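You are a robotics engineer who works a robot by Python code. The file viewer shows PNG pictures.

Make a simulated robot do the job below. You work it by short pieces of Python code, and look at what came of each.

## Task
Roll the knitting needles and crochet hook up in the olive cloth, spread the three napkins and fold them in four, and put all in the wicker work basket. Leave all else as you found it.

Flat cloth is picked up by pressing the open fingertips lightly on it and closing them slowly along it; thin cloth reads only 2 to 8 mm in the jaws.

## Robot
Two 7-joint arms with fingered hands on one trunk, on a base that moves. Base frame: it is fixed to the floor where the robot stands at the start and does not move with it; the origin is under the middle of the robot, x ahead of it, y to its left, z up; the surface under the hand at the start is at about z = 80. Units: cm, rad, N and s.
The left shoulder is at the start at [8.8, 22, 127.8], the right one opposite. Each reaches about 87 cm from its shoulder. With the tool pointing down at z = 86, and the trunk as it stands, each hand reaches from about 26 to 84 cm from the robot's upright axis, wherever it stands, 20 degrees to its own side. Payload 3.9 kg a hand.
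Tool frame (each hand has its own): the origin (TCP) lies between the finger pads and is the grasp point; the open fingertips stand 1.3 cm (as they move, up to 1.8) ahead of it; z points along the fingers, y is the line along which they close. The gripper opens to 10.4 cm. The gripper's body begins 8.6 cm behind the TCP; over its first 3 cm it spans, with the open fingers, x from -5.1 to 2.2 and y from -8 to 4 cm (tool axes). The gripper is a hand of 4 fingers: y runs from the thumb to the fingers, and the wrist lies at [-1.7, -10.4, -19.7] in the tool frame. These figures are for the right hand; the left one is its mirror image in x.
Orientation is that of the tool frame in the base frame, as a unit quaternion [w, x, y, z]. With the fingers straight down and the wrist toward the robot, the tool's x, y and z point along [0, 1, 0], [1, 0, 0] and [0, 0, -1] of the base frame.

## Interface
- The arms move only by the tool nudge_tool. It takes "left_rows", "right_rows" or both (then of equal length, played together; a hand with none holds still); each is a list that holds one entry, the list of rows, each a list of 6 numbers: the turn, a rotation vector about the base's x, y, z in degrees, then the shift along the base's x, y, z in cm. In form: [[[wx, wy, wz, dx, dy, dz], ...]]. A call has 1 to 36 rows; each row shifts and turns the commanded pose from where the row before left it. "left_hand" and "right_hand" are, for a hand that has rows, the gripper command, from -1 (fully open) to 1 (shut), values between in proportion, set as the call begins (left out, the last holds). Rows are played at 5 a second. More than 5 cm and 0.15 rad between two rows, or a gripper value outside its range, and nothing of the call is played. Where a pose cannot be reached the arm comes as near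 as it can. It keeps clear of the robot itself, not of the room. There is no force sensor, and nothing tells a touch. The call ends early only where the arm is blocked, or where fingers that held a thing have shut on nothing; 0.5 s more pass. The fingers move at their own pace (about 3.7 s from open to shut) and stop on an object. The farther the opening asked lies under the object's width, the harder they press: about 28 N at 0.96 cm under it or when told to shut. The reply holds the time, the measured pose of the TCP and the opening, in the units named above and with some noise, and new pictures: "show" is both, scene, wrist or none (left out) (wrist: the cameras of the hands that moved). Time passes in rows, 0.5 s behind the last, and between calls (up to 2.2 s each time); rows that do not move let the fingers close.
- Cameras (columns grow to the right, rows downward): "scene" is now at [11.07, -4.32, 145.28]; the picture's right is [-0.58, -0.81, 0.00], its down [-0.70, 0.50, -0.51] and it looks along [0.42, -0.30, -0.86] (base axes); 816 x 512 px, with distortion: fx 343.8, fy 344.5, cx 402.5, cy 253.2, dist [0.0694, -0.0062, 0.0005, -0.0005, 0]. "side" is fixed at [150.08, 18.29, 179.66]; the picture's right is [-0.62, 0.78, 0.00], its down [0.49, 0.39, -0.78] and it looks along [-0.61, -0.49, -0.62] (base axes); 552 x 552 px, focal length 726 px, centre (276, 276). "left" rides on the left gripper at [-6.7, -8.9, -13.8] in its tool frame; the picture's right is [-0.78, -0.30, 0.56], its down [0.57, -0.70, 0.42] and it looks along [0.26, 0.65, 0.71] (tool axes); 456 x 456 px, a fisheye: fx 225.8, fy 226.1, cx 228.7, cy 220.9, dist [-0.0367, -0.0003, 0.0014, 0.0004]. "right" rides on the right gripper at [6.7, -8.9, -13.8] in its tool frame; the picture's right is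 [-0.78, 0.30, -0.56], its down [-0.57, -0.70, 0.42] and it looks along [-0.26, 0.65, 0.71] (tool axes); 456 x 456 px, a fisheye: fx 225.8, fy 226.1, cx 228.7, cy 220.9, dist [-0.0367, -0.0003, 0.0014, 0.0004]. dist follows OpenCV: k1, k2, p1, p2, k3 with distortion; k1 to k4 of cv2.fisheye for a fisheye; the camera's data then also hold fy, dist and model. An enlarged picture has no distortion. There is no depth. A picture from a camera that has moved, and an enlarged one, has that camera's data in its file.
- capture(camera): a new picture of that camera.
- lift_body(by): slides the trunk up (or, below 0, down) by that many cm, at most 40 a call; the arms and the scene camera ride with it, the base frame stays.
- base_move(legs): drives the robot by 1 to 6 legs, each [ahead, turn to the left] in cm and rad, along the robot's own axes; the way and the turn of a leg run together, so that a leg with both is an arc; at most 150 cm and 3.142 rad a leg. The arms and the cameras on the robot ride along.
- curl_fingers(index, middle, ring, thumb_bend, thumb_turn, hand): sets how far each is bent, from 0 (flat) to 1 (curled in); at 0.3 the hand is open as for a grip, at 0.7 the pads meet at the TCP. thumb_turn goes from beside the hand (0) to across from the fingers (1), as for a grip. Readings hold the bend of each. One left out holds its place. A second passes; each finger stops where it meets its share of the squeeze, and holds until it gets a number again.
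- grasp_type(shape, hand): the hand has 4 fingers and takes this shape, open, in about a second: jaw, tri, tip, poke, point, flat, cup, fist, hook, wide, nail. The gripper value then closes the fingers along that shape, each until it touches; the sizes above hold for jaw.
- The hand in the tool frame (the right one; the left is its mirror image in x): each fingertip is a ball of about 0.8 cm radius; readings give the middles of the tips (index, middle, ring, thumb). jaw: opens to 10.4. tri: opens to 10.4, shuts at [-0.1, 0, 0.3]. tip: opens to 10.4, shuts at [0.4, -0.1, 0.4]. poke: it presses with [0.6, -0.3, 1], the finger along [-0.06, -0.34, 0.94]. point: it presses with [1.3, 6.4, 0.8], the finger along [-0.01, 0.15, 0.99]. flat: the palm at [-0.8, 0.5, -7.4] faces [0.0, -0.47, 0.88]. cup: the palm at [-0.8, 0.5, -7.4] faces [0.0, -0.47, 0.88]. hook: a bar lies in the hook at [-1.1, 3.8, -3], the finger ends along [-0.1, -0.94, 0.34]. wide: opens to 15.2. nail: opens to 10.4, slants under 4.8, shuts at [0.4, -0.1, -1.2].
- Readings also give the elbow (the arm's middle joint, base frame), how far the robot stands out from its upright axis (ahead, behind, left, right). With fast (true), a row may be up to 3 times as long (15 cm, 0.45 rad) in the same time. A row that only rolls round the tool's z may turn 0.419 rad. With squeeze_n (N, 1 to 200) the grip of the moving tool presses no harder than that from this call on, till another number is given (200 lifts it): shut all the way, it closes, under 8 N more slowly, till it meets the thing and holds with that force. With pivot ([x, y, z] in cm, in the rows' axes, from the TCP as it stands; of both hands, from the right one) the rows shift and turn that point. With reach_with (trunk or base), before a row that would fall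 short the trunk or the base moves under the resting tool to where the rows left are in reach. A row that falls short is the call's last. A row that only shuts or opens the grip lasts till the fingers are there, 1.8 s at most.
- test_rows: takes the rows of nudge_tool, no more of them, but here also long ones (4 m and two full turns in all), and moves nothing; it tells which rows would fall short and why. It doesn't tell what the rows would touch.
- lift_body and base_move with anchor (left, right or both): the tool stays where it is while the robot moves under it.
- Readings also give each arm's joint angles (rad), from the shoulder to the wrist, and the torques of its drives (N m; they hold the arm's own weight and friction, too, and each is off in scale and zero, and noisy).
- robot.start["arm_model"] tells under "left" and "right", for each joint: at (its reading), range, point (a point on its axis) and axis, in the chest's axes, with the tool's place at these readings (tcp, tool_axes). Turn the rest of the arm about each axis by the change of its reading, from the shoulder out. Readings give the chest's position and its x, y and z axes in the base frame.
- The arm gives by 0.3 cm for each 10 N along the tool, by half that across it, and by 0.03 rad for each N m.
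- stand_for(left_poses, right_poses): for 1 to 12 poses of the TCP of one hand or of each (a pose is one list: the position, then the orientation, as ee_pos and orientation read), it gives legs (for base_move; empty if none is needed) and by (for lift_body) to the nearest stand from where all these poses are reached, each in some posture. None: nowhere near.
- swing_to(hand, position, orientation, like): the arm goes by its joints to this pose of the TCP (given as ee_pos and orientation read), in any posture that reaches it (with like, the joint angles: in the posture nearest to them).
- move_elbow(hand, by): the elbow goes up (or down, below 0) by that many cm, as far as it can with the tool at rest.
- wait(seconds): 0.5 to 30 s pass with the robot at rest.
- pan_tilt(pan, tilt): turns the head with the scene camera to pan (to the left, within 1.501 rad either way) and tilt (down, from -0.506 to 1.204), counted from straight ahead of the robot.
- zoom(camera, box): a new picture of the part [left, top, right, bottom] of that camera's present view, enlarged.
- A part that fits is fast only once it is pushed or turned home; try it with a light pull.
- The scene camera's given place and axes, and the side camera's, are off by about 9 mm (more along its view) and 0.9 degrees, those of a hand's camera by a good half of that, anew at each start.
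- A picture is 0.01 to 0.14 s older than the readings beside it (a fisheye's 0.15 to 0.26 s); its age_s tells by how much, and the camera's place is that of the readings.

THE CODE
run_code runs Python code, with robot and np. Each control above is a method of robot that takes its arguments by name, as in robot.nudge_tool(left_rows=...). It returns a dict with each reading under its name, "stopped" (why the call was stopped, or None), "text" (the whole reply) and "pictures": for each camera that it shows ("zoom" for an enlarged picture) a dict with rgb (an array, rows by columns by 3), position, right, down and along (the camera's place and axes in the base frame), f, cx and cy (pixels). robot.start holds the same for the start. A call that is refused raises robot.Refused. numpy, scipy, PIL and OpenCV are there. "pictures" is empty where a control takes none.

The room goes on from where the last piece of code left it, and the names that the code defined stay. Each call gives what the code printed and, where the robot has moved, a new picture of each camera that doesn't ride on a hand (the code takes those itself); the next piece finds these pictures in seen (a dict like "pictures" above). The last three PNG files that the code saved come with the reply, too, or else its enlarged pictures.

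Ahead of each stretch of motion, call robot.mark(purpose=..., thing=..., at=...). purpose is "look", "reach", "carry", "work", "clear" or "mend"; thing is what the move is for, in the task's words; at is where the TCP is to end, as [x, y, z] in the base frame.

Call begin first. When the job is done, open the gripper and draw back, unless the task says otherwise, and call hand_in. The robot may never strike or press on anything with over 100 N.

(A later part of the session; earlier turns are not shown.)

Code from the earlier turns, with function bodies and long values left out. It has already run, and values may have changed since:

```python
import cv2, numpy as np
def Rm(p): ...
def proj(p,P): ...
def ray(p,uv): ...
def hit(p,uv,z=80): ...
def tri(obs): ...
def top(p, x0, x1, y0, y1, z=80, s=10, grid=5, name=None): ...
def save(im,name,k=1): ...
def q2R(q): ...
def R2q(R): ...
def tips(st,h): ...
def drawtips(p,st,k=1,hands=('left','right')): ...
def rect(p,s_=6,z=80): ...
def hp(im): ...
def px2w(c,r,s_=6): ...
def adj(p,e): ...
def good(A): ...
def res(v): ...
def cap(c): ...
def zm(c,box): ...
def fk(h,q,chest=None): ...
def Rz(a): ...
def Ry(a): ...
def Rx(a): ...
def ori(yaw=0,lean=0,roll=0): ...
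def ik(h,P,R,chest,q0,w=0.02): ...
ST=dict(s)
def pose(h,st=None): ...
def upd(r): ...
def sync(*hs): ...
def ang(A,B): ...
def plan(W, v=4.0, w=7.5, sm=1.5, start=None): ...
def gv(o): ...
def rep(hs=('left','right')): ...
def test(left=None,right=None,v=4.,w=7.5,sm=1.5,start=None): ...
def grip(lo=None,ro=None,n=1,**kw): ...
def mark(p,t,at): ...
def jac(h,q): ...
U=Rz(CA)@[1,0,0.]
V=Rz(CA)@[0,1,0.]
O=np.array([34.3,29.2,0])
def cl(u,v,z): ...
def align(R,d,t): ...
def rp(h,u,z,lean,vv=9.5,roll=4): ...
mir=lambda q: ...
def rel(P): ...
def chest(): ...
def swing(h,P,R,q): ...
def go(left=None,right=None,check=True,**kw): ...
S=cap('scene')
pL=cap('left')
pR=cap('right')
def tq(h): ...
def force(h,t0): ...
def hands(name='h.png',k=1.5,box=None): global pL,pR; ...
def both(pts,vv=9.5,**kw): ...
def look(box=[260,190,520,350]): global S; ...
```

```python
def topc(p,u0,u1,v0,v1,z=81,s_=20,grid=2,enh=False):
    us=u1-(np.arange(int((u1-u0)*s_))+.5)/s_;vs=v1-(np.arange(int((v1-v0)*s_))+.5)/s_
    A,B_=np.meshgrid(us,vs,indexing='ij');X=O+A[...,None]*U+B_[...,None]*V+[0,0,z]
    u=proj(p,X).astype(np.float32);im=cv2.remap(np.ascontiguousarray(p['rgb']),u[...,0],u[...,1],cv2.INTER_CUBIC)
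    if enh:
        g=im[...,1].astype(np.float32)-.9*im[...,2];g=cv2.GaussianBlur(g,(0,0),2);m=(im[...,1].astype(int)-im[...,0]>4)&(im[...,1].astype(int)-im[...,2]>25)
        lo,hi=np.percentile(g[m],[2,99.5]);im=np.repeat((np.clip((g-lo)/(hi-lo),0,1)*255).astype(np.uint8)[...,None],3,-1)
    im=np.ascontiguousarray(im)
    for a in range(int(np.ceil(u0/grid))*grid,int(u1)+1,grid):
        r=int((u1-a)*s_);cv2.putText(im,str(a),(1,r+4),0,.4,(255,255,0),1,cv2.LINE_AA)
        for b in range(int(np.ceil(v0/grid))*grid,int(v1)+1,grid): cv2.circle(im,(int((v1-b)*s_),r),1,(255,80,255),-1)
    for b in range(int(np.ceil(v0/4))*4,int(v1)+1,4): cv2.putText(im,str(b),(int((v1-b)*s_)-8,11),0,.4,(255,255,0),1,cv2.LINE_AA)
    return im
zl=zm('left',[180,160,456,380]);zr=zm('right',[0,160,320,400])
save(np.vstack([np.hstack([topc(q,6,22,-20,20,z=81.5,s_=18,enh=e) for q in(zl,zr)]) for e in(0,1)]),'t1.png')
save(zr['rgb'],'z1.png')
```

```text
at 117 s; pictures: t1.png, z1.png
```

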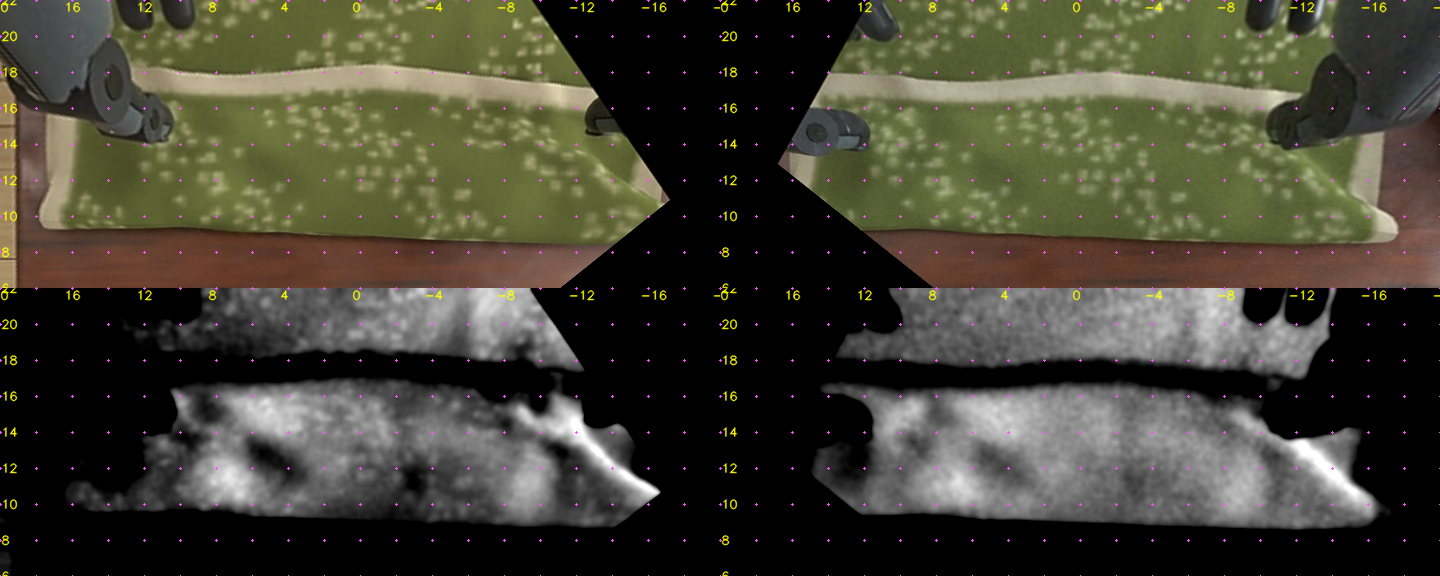

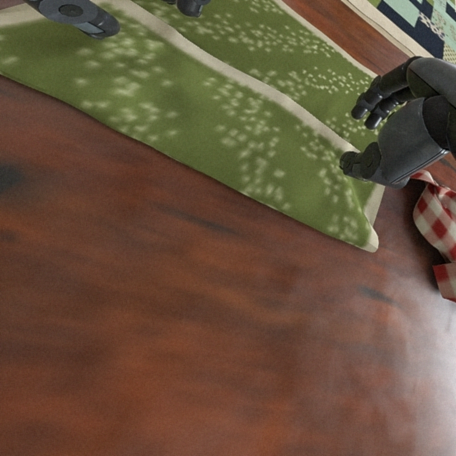

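```python
def lr(pl,pr,vl=8.5,vr=9,**kw):
    return go(left=[rp('left',*a,vv=vl) for a in pl],right=[rp('right',*a,vv=vr) for a in pr],**kw)
mark('reach','olive cloth with the needles',cl(9.6,0,81.3))
lr([(10.5,85,0),(9.9,83.6,0)],[(10,85,0),(9.25,83.6,0)],lo=2.3,ro=2.3,v=[2,1])
T0={h:tq(h) for h in('left','right')}
p1=cap('left'),cap('right')
lr([(9.9,81.4,0)],[(9.25,81.4,0)],v=.5)
for h in T0: print(h,force(h,T0[h]),ST[h+'_fingertips'])
look()
```

```text
left [45.17 36.3  83.63] err [-0.08  0.    0.03] 0.2 gap 2.07 lowtip 82.31 q [-0.3   0.27 -0.51  2.12 -0.17 -1.13  0.56] elb [ 4.21 55.71 98.99]
right [42.26 19.06 83.59] err [-0.    0.02 -0.01] 0.3 gap 2.1 lowtip 82.27 q [ 0.67  0.79 -1.52  2.08  0.02 -1.3   1.76] elb [ 19.59 -14.4  110.31]
left [45.26 36.33 81.91] err [0.01 0.03 0.51] 0.8 gap 2.16 lowtip 80.61 q [-0.31  0.27 -0.51  2.06 -0.19 -1.07  0.58] elb [ 3.98 55.6  99.11]
right [42.31 19.09 82.3 ] err [0.05 0.05 0.9 ] 1.5 gap 2.13 lowtip 81.04 q [ 0.65  0.77 -1.54  2.03 -0.03 -1.27  1.77] elb [ 19.21 -13.91 109.61]
left [7.77 2.3  3.09] [[-0.84, 2.0, 0.48], [1.11, 1.9, 0.45], [3.09, 1.9, 0.1], [-0.05, -1.98, 0.3]]
right [ 1.84 -2.5  16.9 ] [[0.83, 1.86, 0.42], [-1.07, 1.82, 0.44], [-3.11, 1.69, -0.15], [0.03, -1.97, 0.25]]
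at 120 s; pictures: scene, side, h.png, z1.png
```

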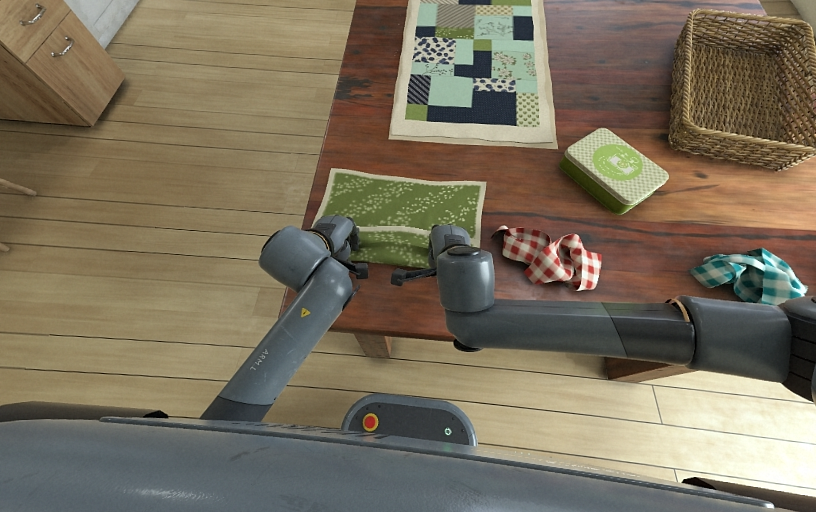

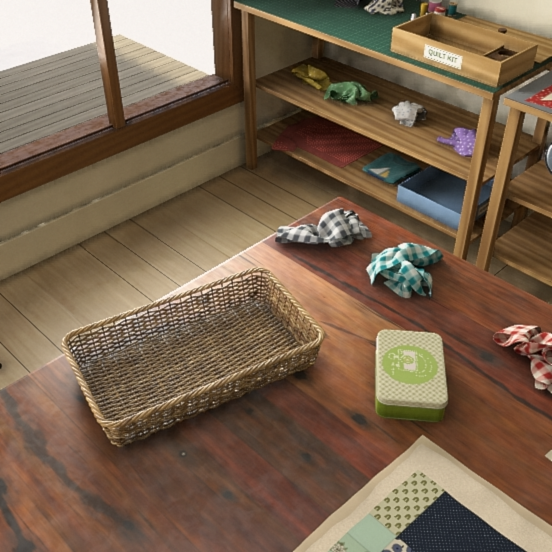

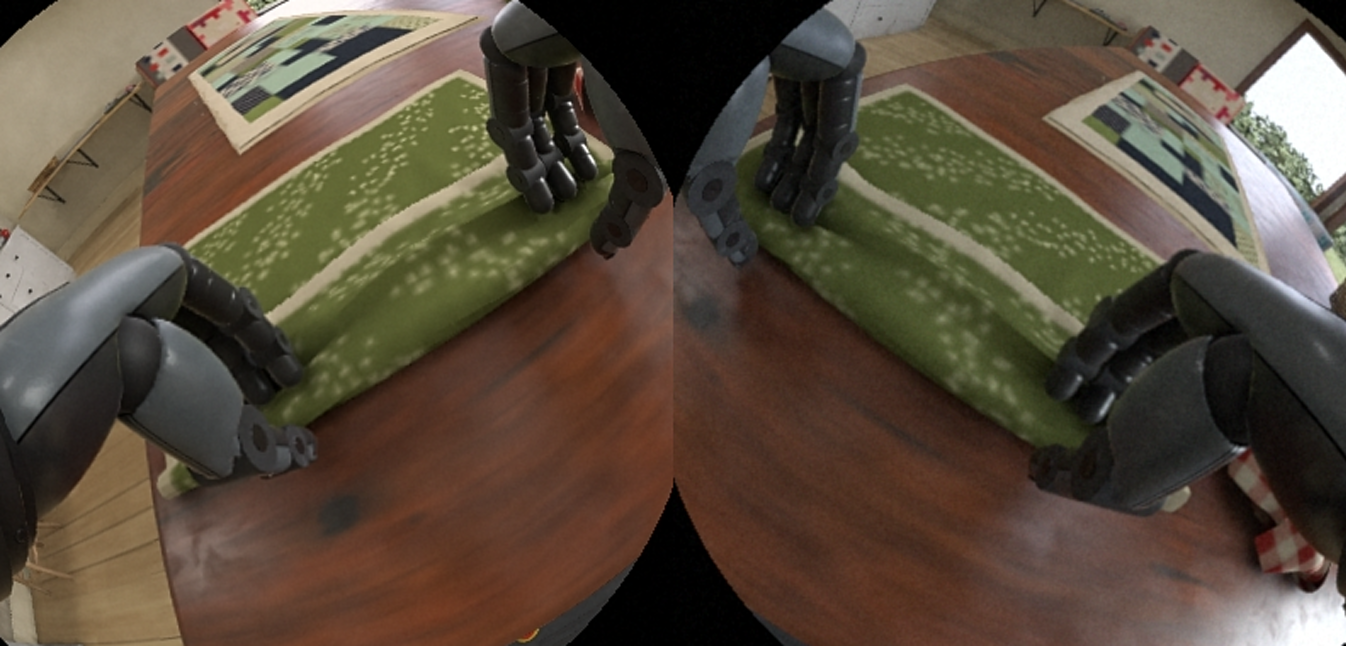

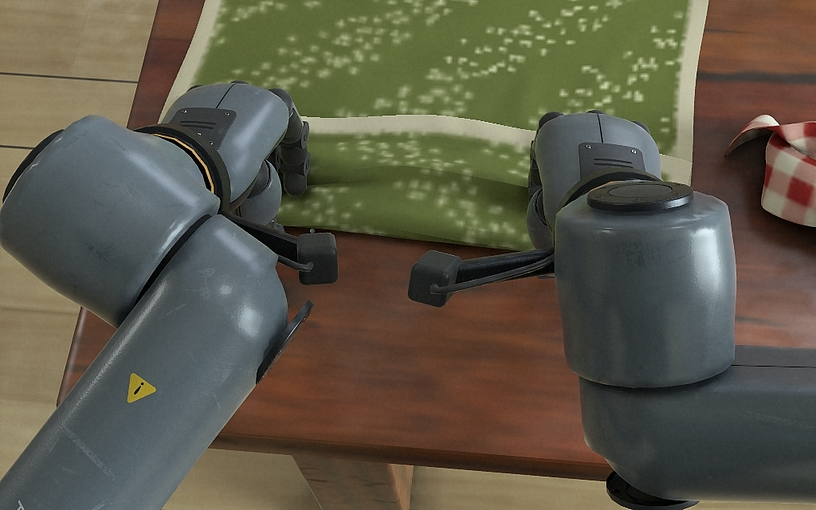

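```python
go(right=[rp('right',9.25,81.35,-3,vv=9.1,roll=-5)],left=[rp('left',9.9,81.3,-3,vv=8.5,roll=4)],v=.3,w=2.5)
for h in T0: print(h,force(h,T0[h]),tips(ST,h)[:,2]-.8)
look()
```

```text
left [45.25 36.27 81.76] err [ 0.   -0.03  0.46] 0.4 gap 2.22 lowtip 80.54 q [-0.34  0.27 -0.52  2.06 -0.23 -1.    0.59] elb [ 3.01 55.61 99.29]
right [42.41 19.01 81.91] err [0.16 0.07 0.56] 0.9 gap 2.1 lowtip 80.73 q [ 0.69  0.68 -1.59  1.98 -0.04 -1.44  1.74] elb [ 21.   -11.82 108.9 ]
left [6.13 2.57 3.37] [80.74 80.54 80.75 80.55]
right [ 1.37 -0.53 11.52] [80.75 80.78 81.41 80.73]
at 123 s; pictures: scene, side, h.png, z1.png
```

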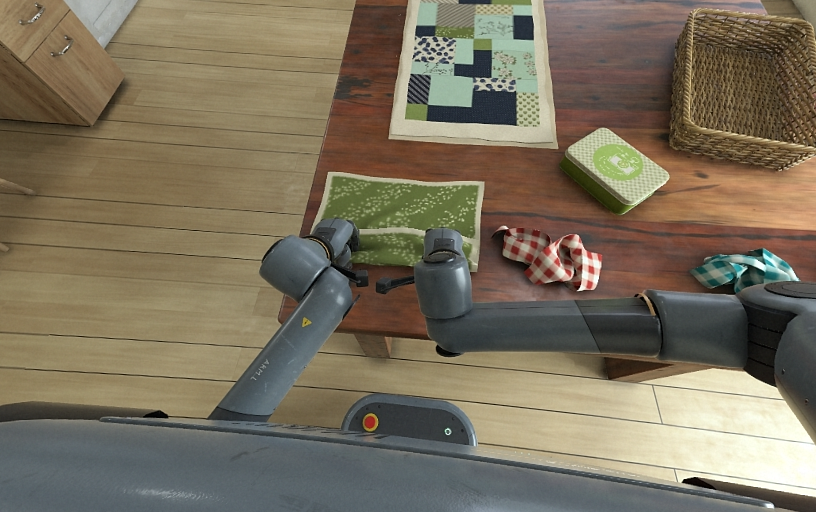

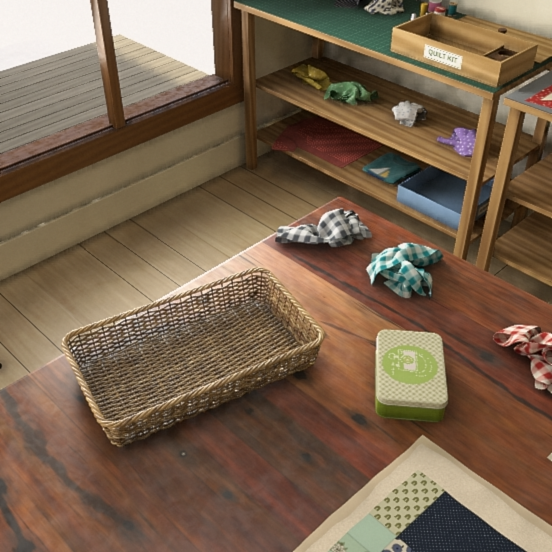

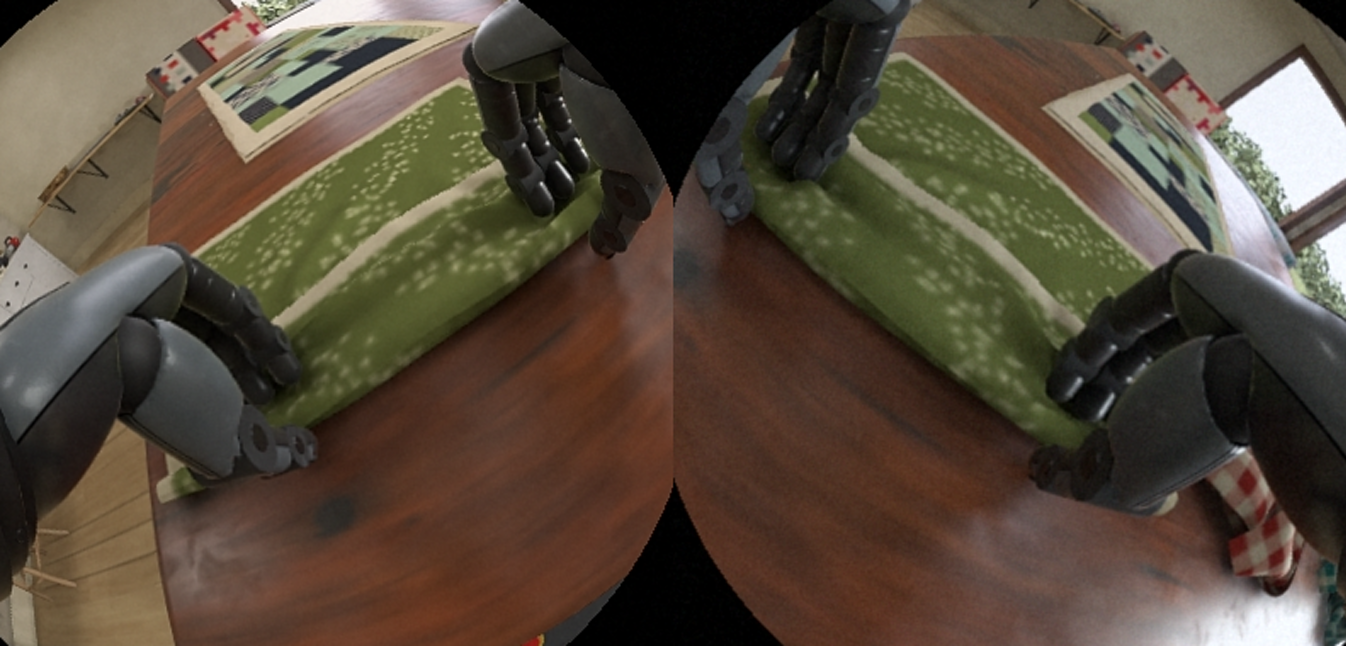

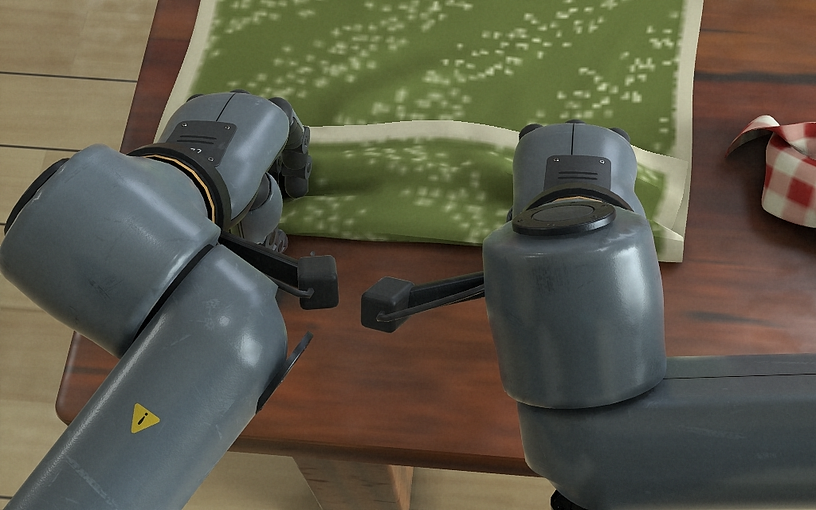

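```python
go(right=[rp('right',9.3,81.25,-12,vv=9.1,roll=-3)],left=[rp('left',9.95,81.2,-11,vv=8.5,roll=4)],v=.3,w=2.5,quiet=True)
for h in T0: print(h,force(h,T0[h]),tips(ST,h)[:,2]-.8)
mark('work','olive cloth with the needles',cl(17,0,82.5))
grip(lo=0,ro=0,n=6,squeeze_n=12)
for h in T0: print(h,force(h,T0[h]),tips(ST,h)[:,2]-.8,np.array(ST[h+'_fingertips'])[:,1])
look()
```

```text
left [5.84 1.28 2.79] [80.81 80.64 80.68 80.36]
right [-1.28  0.24  8.9 ] [80.82 80.9  81.46 80.26]
left [45.29 36.26 81.78] err [-0.01 -0.03  0.58] 0.6 gap 0.9 lowtip 80.56 q [-0.43  0.25 -0.53  2.04 -0.39 -0.78  0.65] elb [ 0.3  55.4  99.97]
right [42.29 19.11 81.85] err [-0.01  0.17  0.6 ] 0.6 gap 0.0 lowtip 80.32 q [ 0.65  0.68 -1.65  1.95 -0.27 -1.44  1.84] elb [ 19.81 -11.89 108.11]
left [14.01  0.86  1.58] [80.76 80.71 80.89 80.56] [ 1.04  1.22  0.92 -1.01]
right [ 2.46  0.72 12.11] [80.77 80.79 81.32 80.32] [ 0.91  0.72  0.78 -1.68]
at 127 s; pictures: scene, side, h.png, z1.png
```

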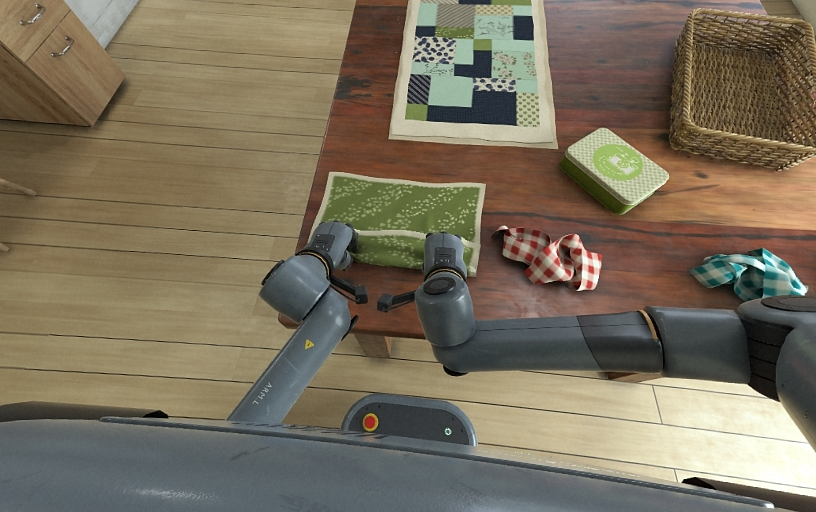

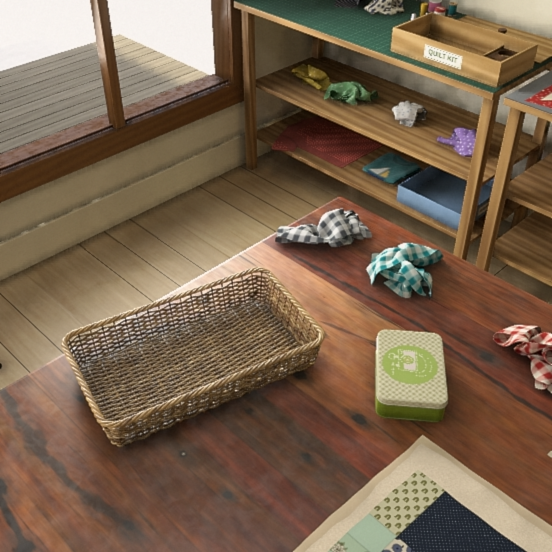

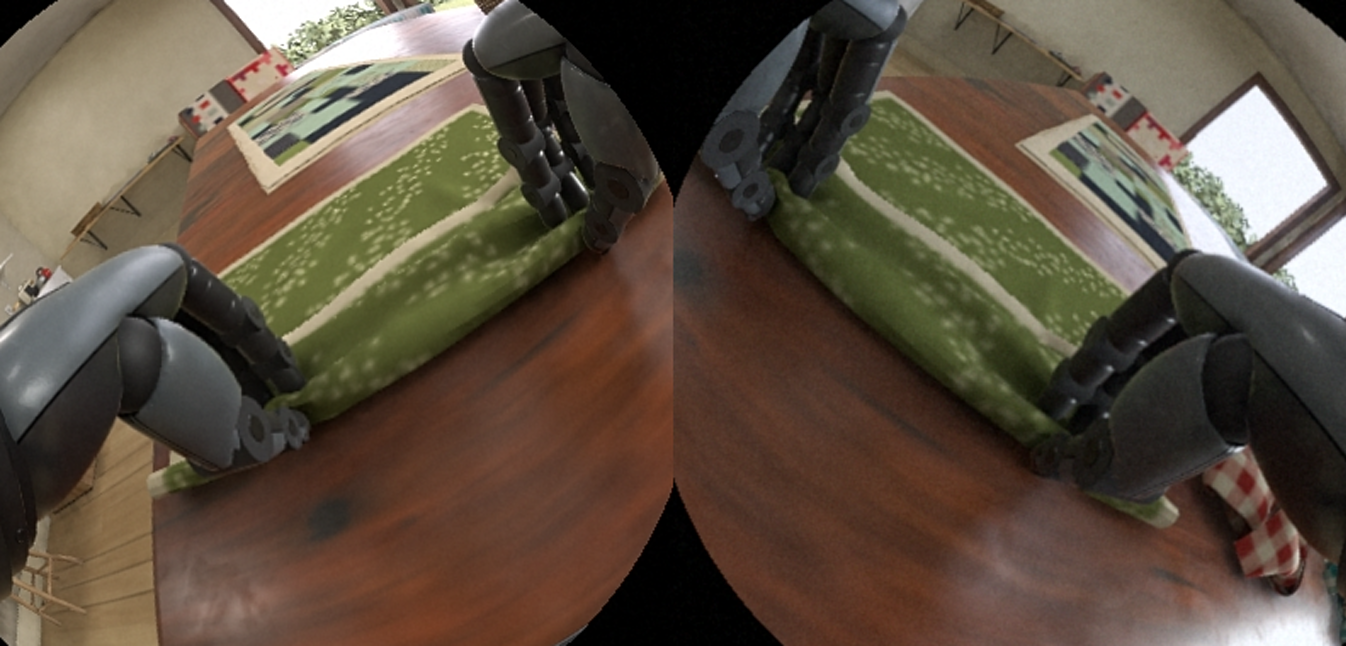

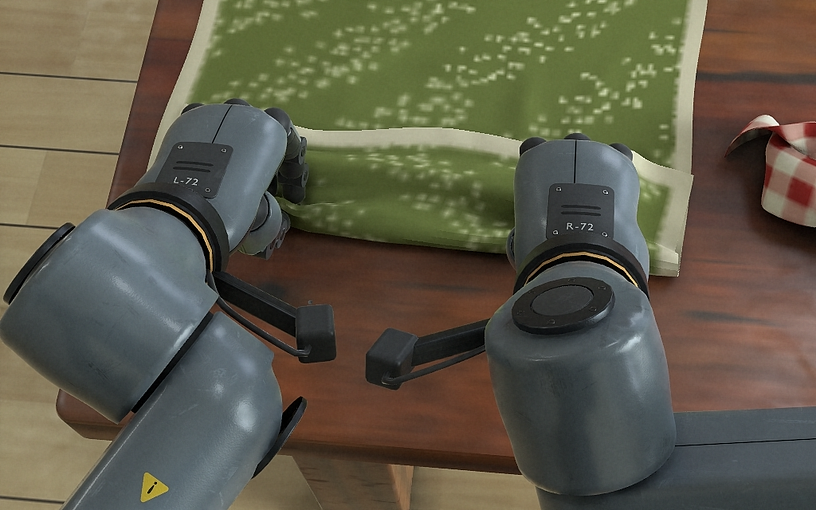

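```python
go(left=[rp('left',10.1,82.6,-8,vv=8.5),rp('left',11.4,84.2,8,vv=8.5)],right=[rp('right',9.5,82.6,-9,vv=9.1,roll=-2),rp('right',10.8,84.2,8,vv=9.1,roll=1)],v=.7,w=4)
for h in T0: print(h,np.array(ST[h+'_fingertips'])[:,1])
look()
```

```text
left [46.62 36.12 84.25] err [-0.12  0.02  0.05] 0.2 gap 0.27 lowtip 82.96 q [-0.15  0.26 -0.47  2.07 -0.03 -1.34  0.53] elb [ 8.72 55.01 98.3 ]
right [43.7  18.78 84.26] err [-0.08  0.04  0.06] 0.4 gap 0.0 lowtip 82.98 q [ 0.74  0.76 -1.45  2.05  0.29 -1.34  1.63] elb [ 21.71 -13.5  111.29]
left [ 0.9   0.76  0.53 -0.57]
right [ 0.61  0.4   0.32 -0.7 ]
at 130 s; pictures: scene, side, h.png, z1.png
```

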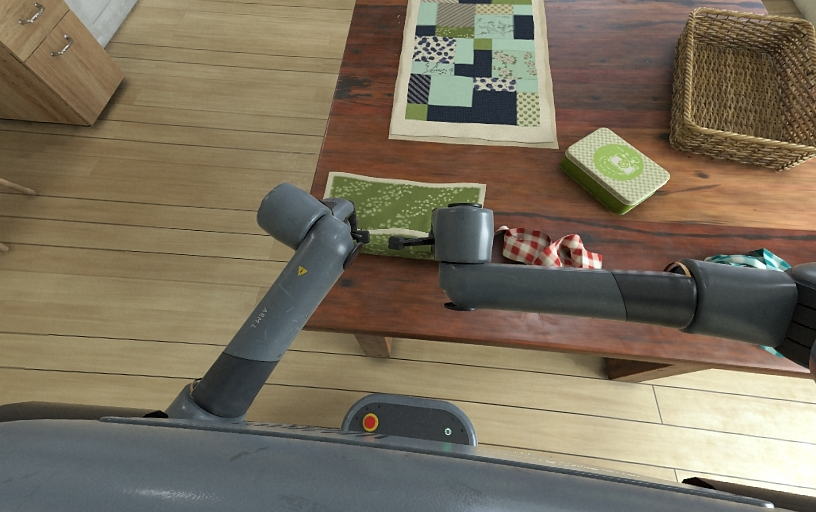

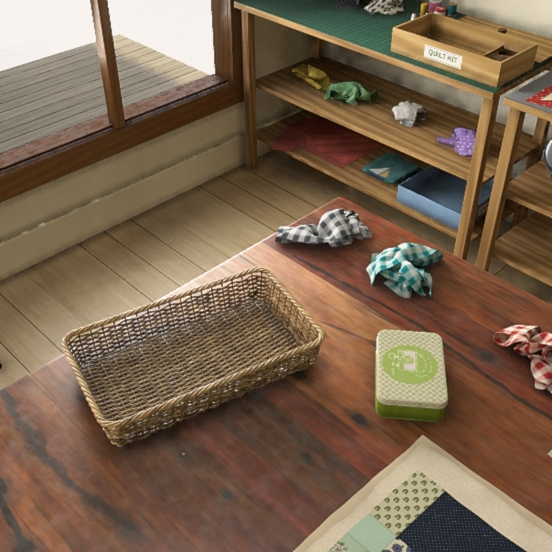

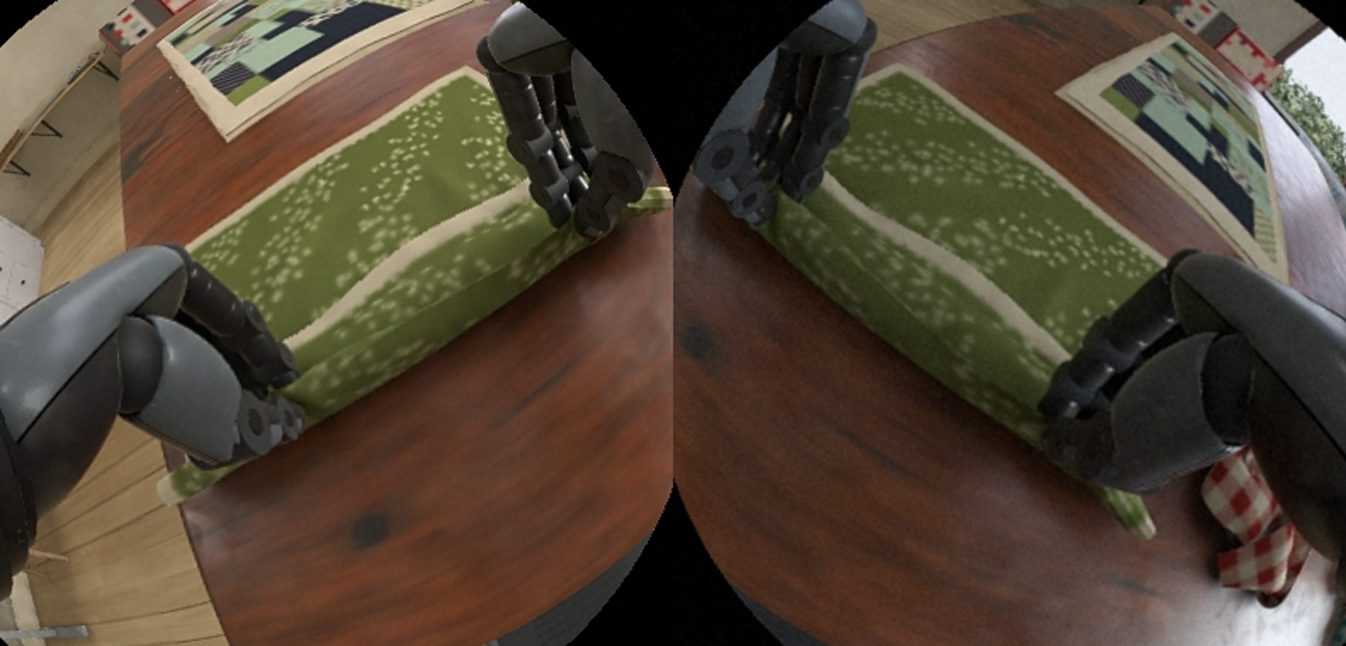

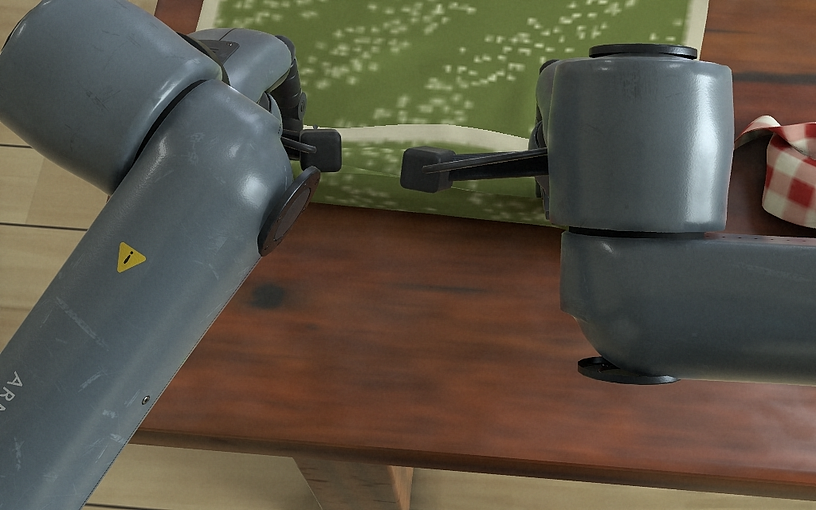

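```python
mark('mend','olive cloth',cl(8.5,0,82))
lr([(10.2,83.4,3),(8.9,82.0,-3)],[(9.6,83.4,3),(8.3,82.0,-3)],vr=9.1,v=.7,w=4,quiet=True)
grip(lo=3.0,ro=3.0,n=3)
mark('reach','olive cloth, far edge',cl(30,0,81.2))
lr([(8.9,85,0),(14,88,0),(28,86,0)],[(8.3,85,0),(14,88,0),(28,86,0)],vl=10,vr=10,v=[1.5,3,3],sm=2)
look([260,150,520,310])
save(np.hstack([topc(q,4,38,-21,21,z=80.3,s_=17) for q in(pL,pR)]),'t1.png')
```

```text
left [44.18 36.44 82.06] err [-0.08  0.01  0.06] 0.1 gap 3.0 lowtip 80.92 q [-0.37  0.28 -0.53  2.1  -0.24 -1.01  0.6 ] elb [ 2.1 56.2 99.5]
right [41.32 19.12 81.97] err [ 0.01  0.05 -0.03] 0.2 gap 2.85 lowtip 80.72 q [ 0.62  0.78 -1.56  2.05 -0.11 -1.28  1.81] elb [ 18.5  -14.18 109.2 ]
left [63.33 35.37 86.  ] err [-0.06  0.01  0.  ] 0.2 gap 3.0 lowtip 84.73 q [ 0.27  0.24 -0.36  1.62  0.1  -1.16  0.5 ] elb [ 21.39  52.49 100.07]
right [60.6  15.55 85.96] err [-0.11  0.01 -0.04] 0.3 gap 2.85 lowtip 84.72 q [ 0.91  0.67 -1.37  1.6   0.4  -1.02  1.48] elb [ 26.22 -10.59 113.7 ]
at 136 s; pictures: scene, side, h.png, z1.png, t1.png
```

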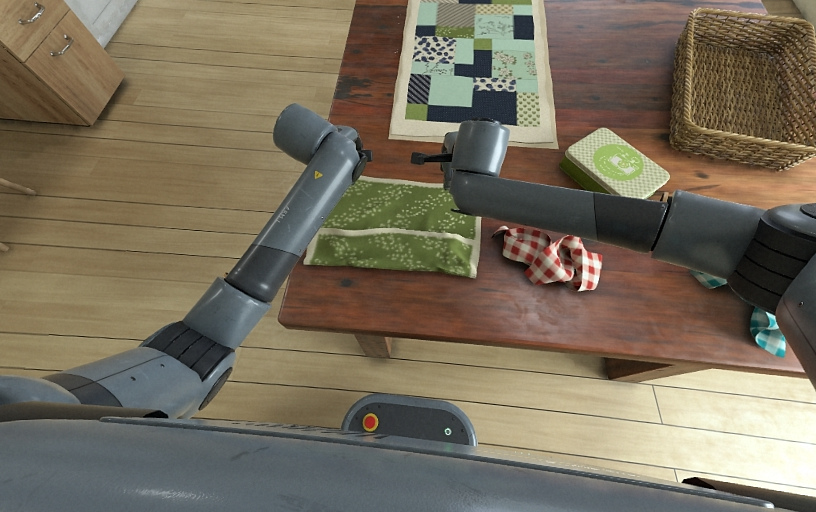

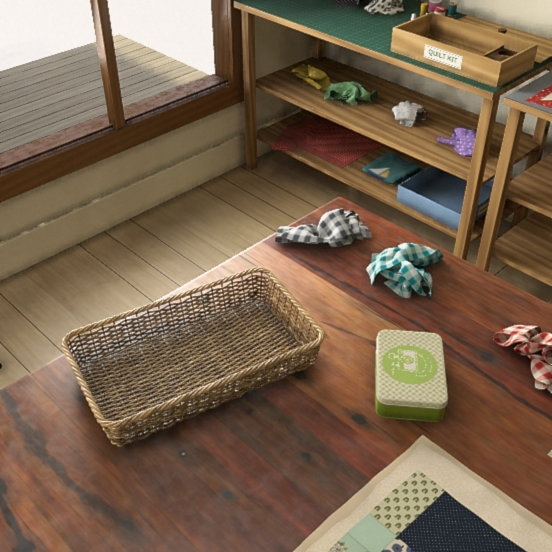

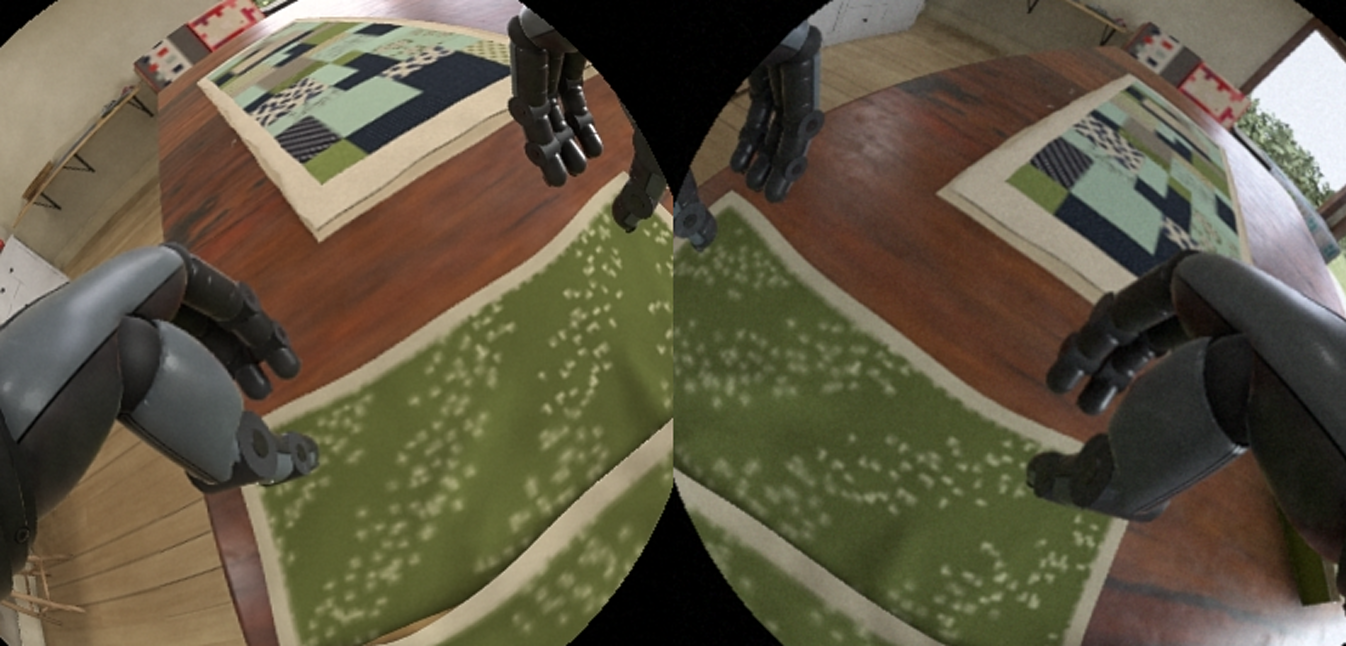

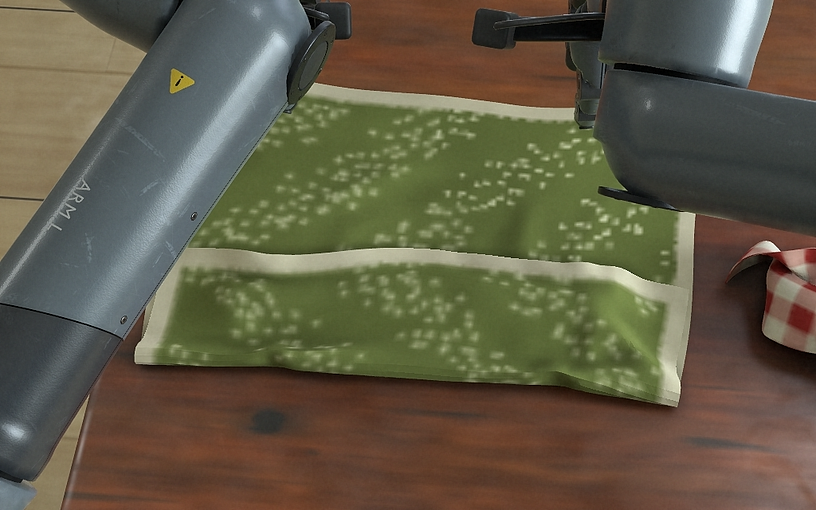

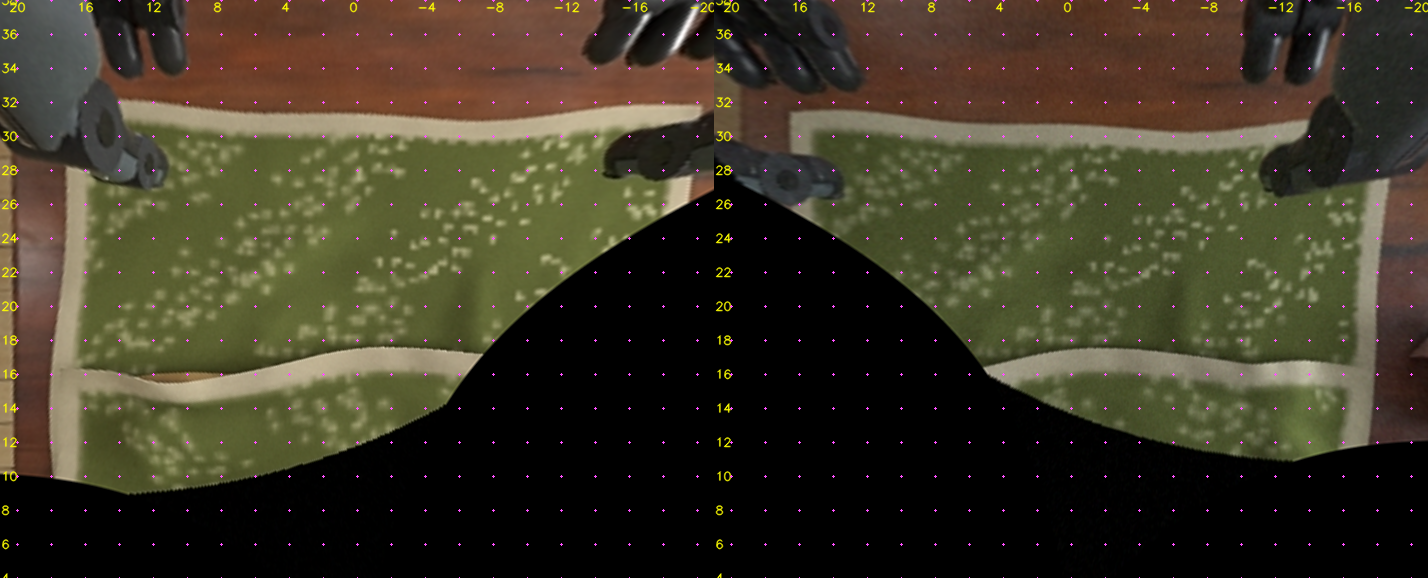

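```python
lr([(28.6,83,-2)],[(27.9,83,-2)],vl=10,vr=10,v=1.5,quiet=True)
T0={h:tq(h) for h in('left','right')}
lr([(28.6,81.8,-2),(28.6,81.2,-2)],[(27.9,81.8,-2),(27.9,81.2,-2)],vl=10,vr=10,v=[.8,.35])
for h in T0: print(h,force(h,T0[h]),tips(ST,h)[:,2]-.8)
```

```text
left [63.9  35.25 81.7 ] err [-0.08 -0.03  0.5 ] 0.2 gap 3.03 lowtip 80.39 q [ 0.25  0.22 -0.38  1.49  0.04 -1.    0.52] elb [20.9  51.99 99.81]
right [60.44 15.51 81.43] err [-0.17 -0.04  0.23] 0.3 gap 2.97 lowtip 80.22 q [ 0.84  0.6  -1.4   1.48  0.27 -0.93  1.53] elb [ 25.4   -9.19 111.2 ]
left [0.48 2.4  6.85] [80.64 80.52 80.78 80.39]
right [2.82 0.67 0.48] [80.35 80.28 80.61 80.22]
at 139 s; pictures: scene, side
```

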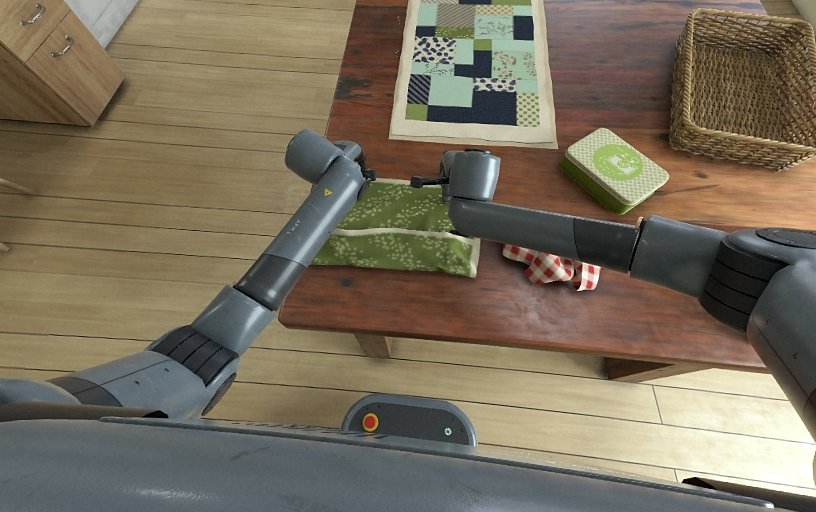

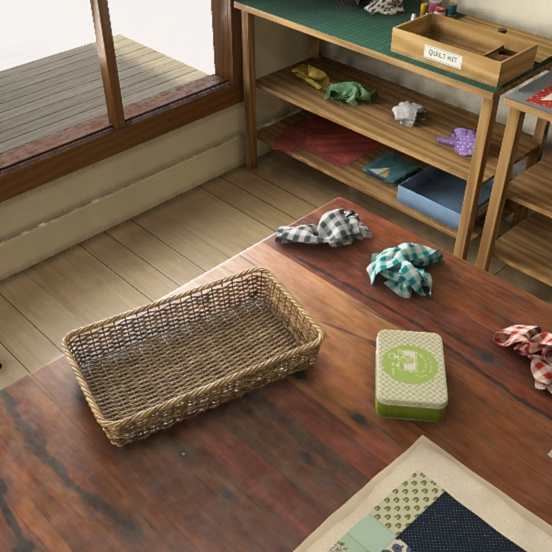

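```python
mark('work','olive cloth',cl(16,0,93))
lr([(28.6,81.35,0.5)],[(27.9,81.12,0.5)],vl=10,vr=10,v=.2,w=1.5,lo=0,ro=0,squeeze_n=7,post=9)
for h in T0: print(h,np.array(ST[h+'_fingertips'])[:,1])
lr([(28.2,84,0),(26.5,87,-3)],[(27.5,84,0),(26,87,-3)],vl=10,vr=10,v=1.2,squeeze_n=15)
for h in T0: print(h,np.array(ST[h+'_fingertips'])[:,1])
look([260,150,520,310])
```

```text
left [63.92 35.2  81.72] err [-0.06 -0.08  0.37] 0.6 gap 0.0 lowtip 80.39 q [ 0.28  0.22 -0.37  1.48  0.08 -1.03  0.5 ] elb [ 21.6  51.9 100.1]
right [60.53 15.6  81.43] err [-0.08  0.05  0.31] 0.6 gap 0.0 lowtip 80.16 q [ 0.87  0.59 -1.41  1.47  0.34 -0.93  1.51] elb [ 26.    -9.01 111.9 ]
left [ 0.38  0.09  0.08 -0.49]
right [ 0.09  0.38  0.16 -0.64]
left [61.9  35.59 86.98] err [-0.    0.03 -0.02] 0.3 gap 0.0 lowtip 85.82 q [ 0.2   0.26 -0.37  1.72  0.05 -1.14  0.52] elb [19.4  53.5  99.51]
right [58.67 15.75 87.02] err [-0.06 -0.06  0.02] 0.2 gap 0.0 lowtip 85.76 q [ 0.87  0.71 -1.36  1.71  0.3  -1.06  1.53] elb [ 24.91 -11.91 113.3 ]
left [ 0.55  0.36  0.53 -0.53]
right [ 0.5   0.38  0.42 -0.63]
at 145 s; pictures: scene, side, h.png, z1.png
```

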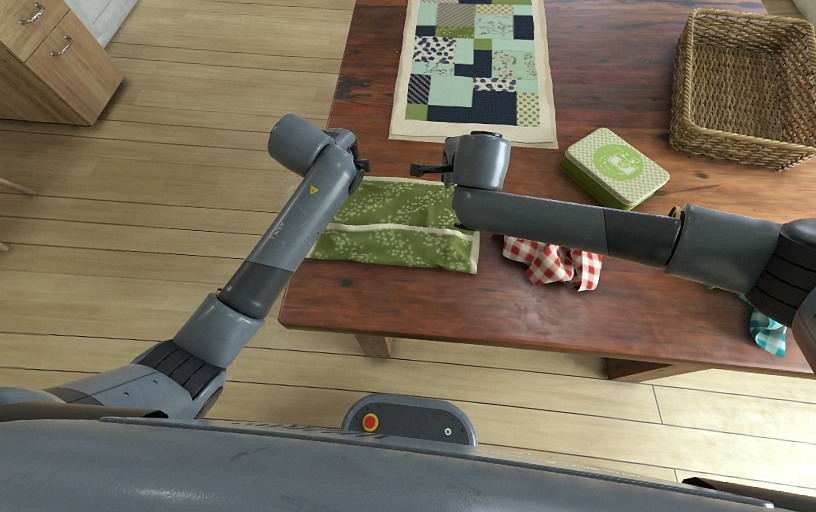

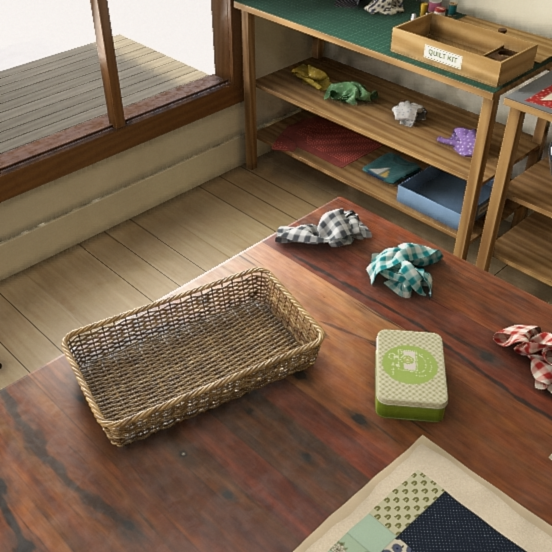

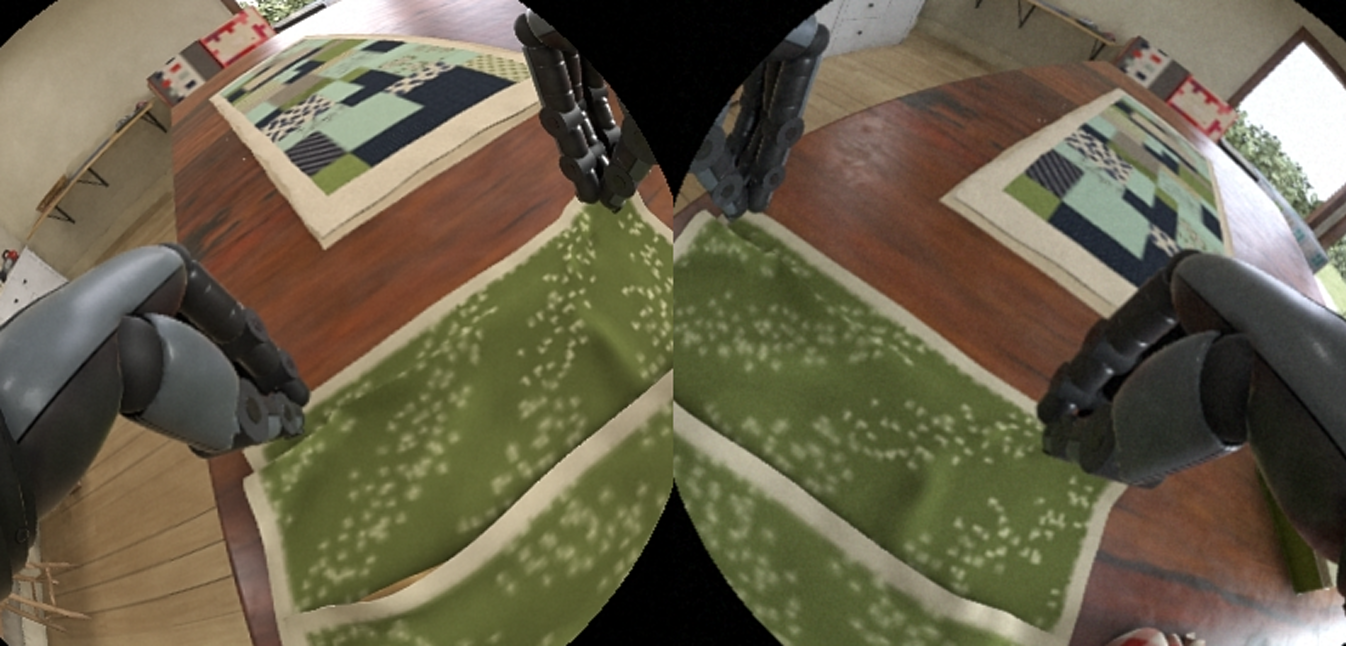

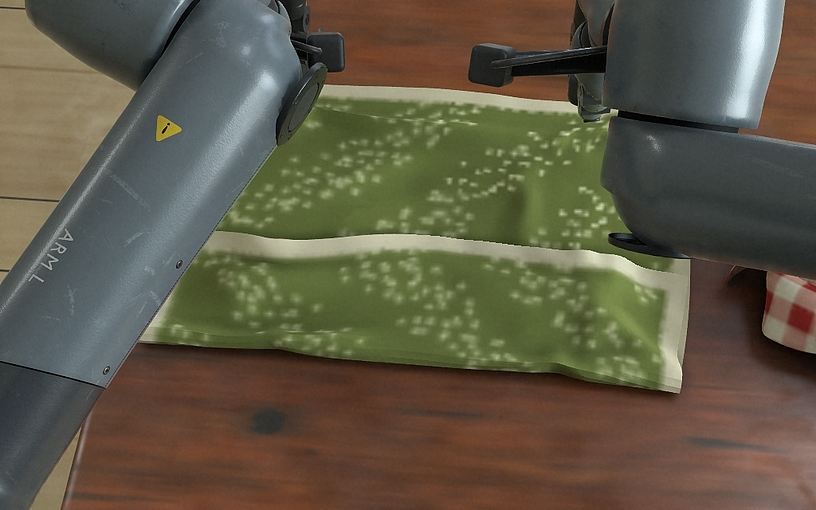

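```python
save(np.hstack([cv2.resize(pL['rgb'][215:335,170:290],None,fx=5,fy=5,interpolation=cv2.INTER_CUBIC),cv2.resize(pR['rgb'][90:210,0:120],None,fx=5,fy=5,interpolation=cv2.INTER_CUBIC)]),'z1.png')
save(np.hstack([topc(q,4,38,-21,21,z=80.3,s_=17) for q in(pL,pR)]),'t1.png')
```

```text
at 145 s; pictures: z1.png, t1.png
```

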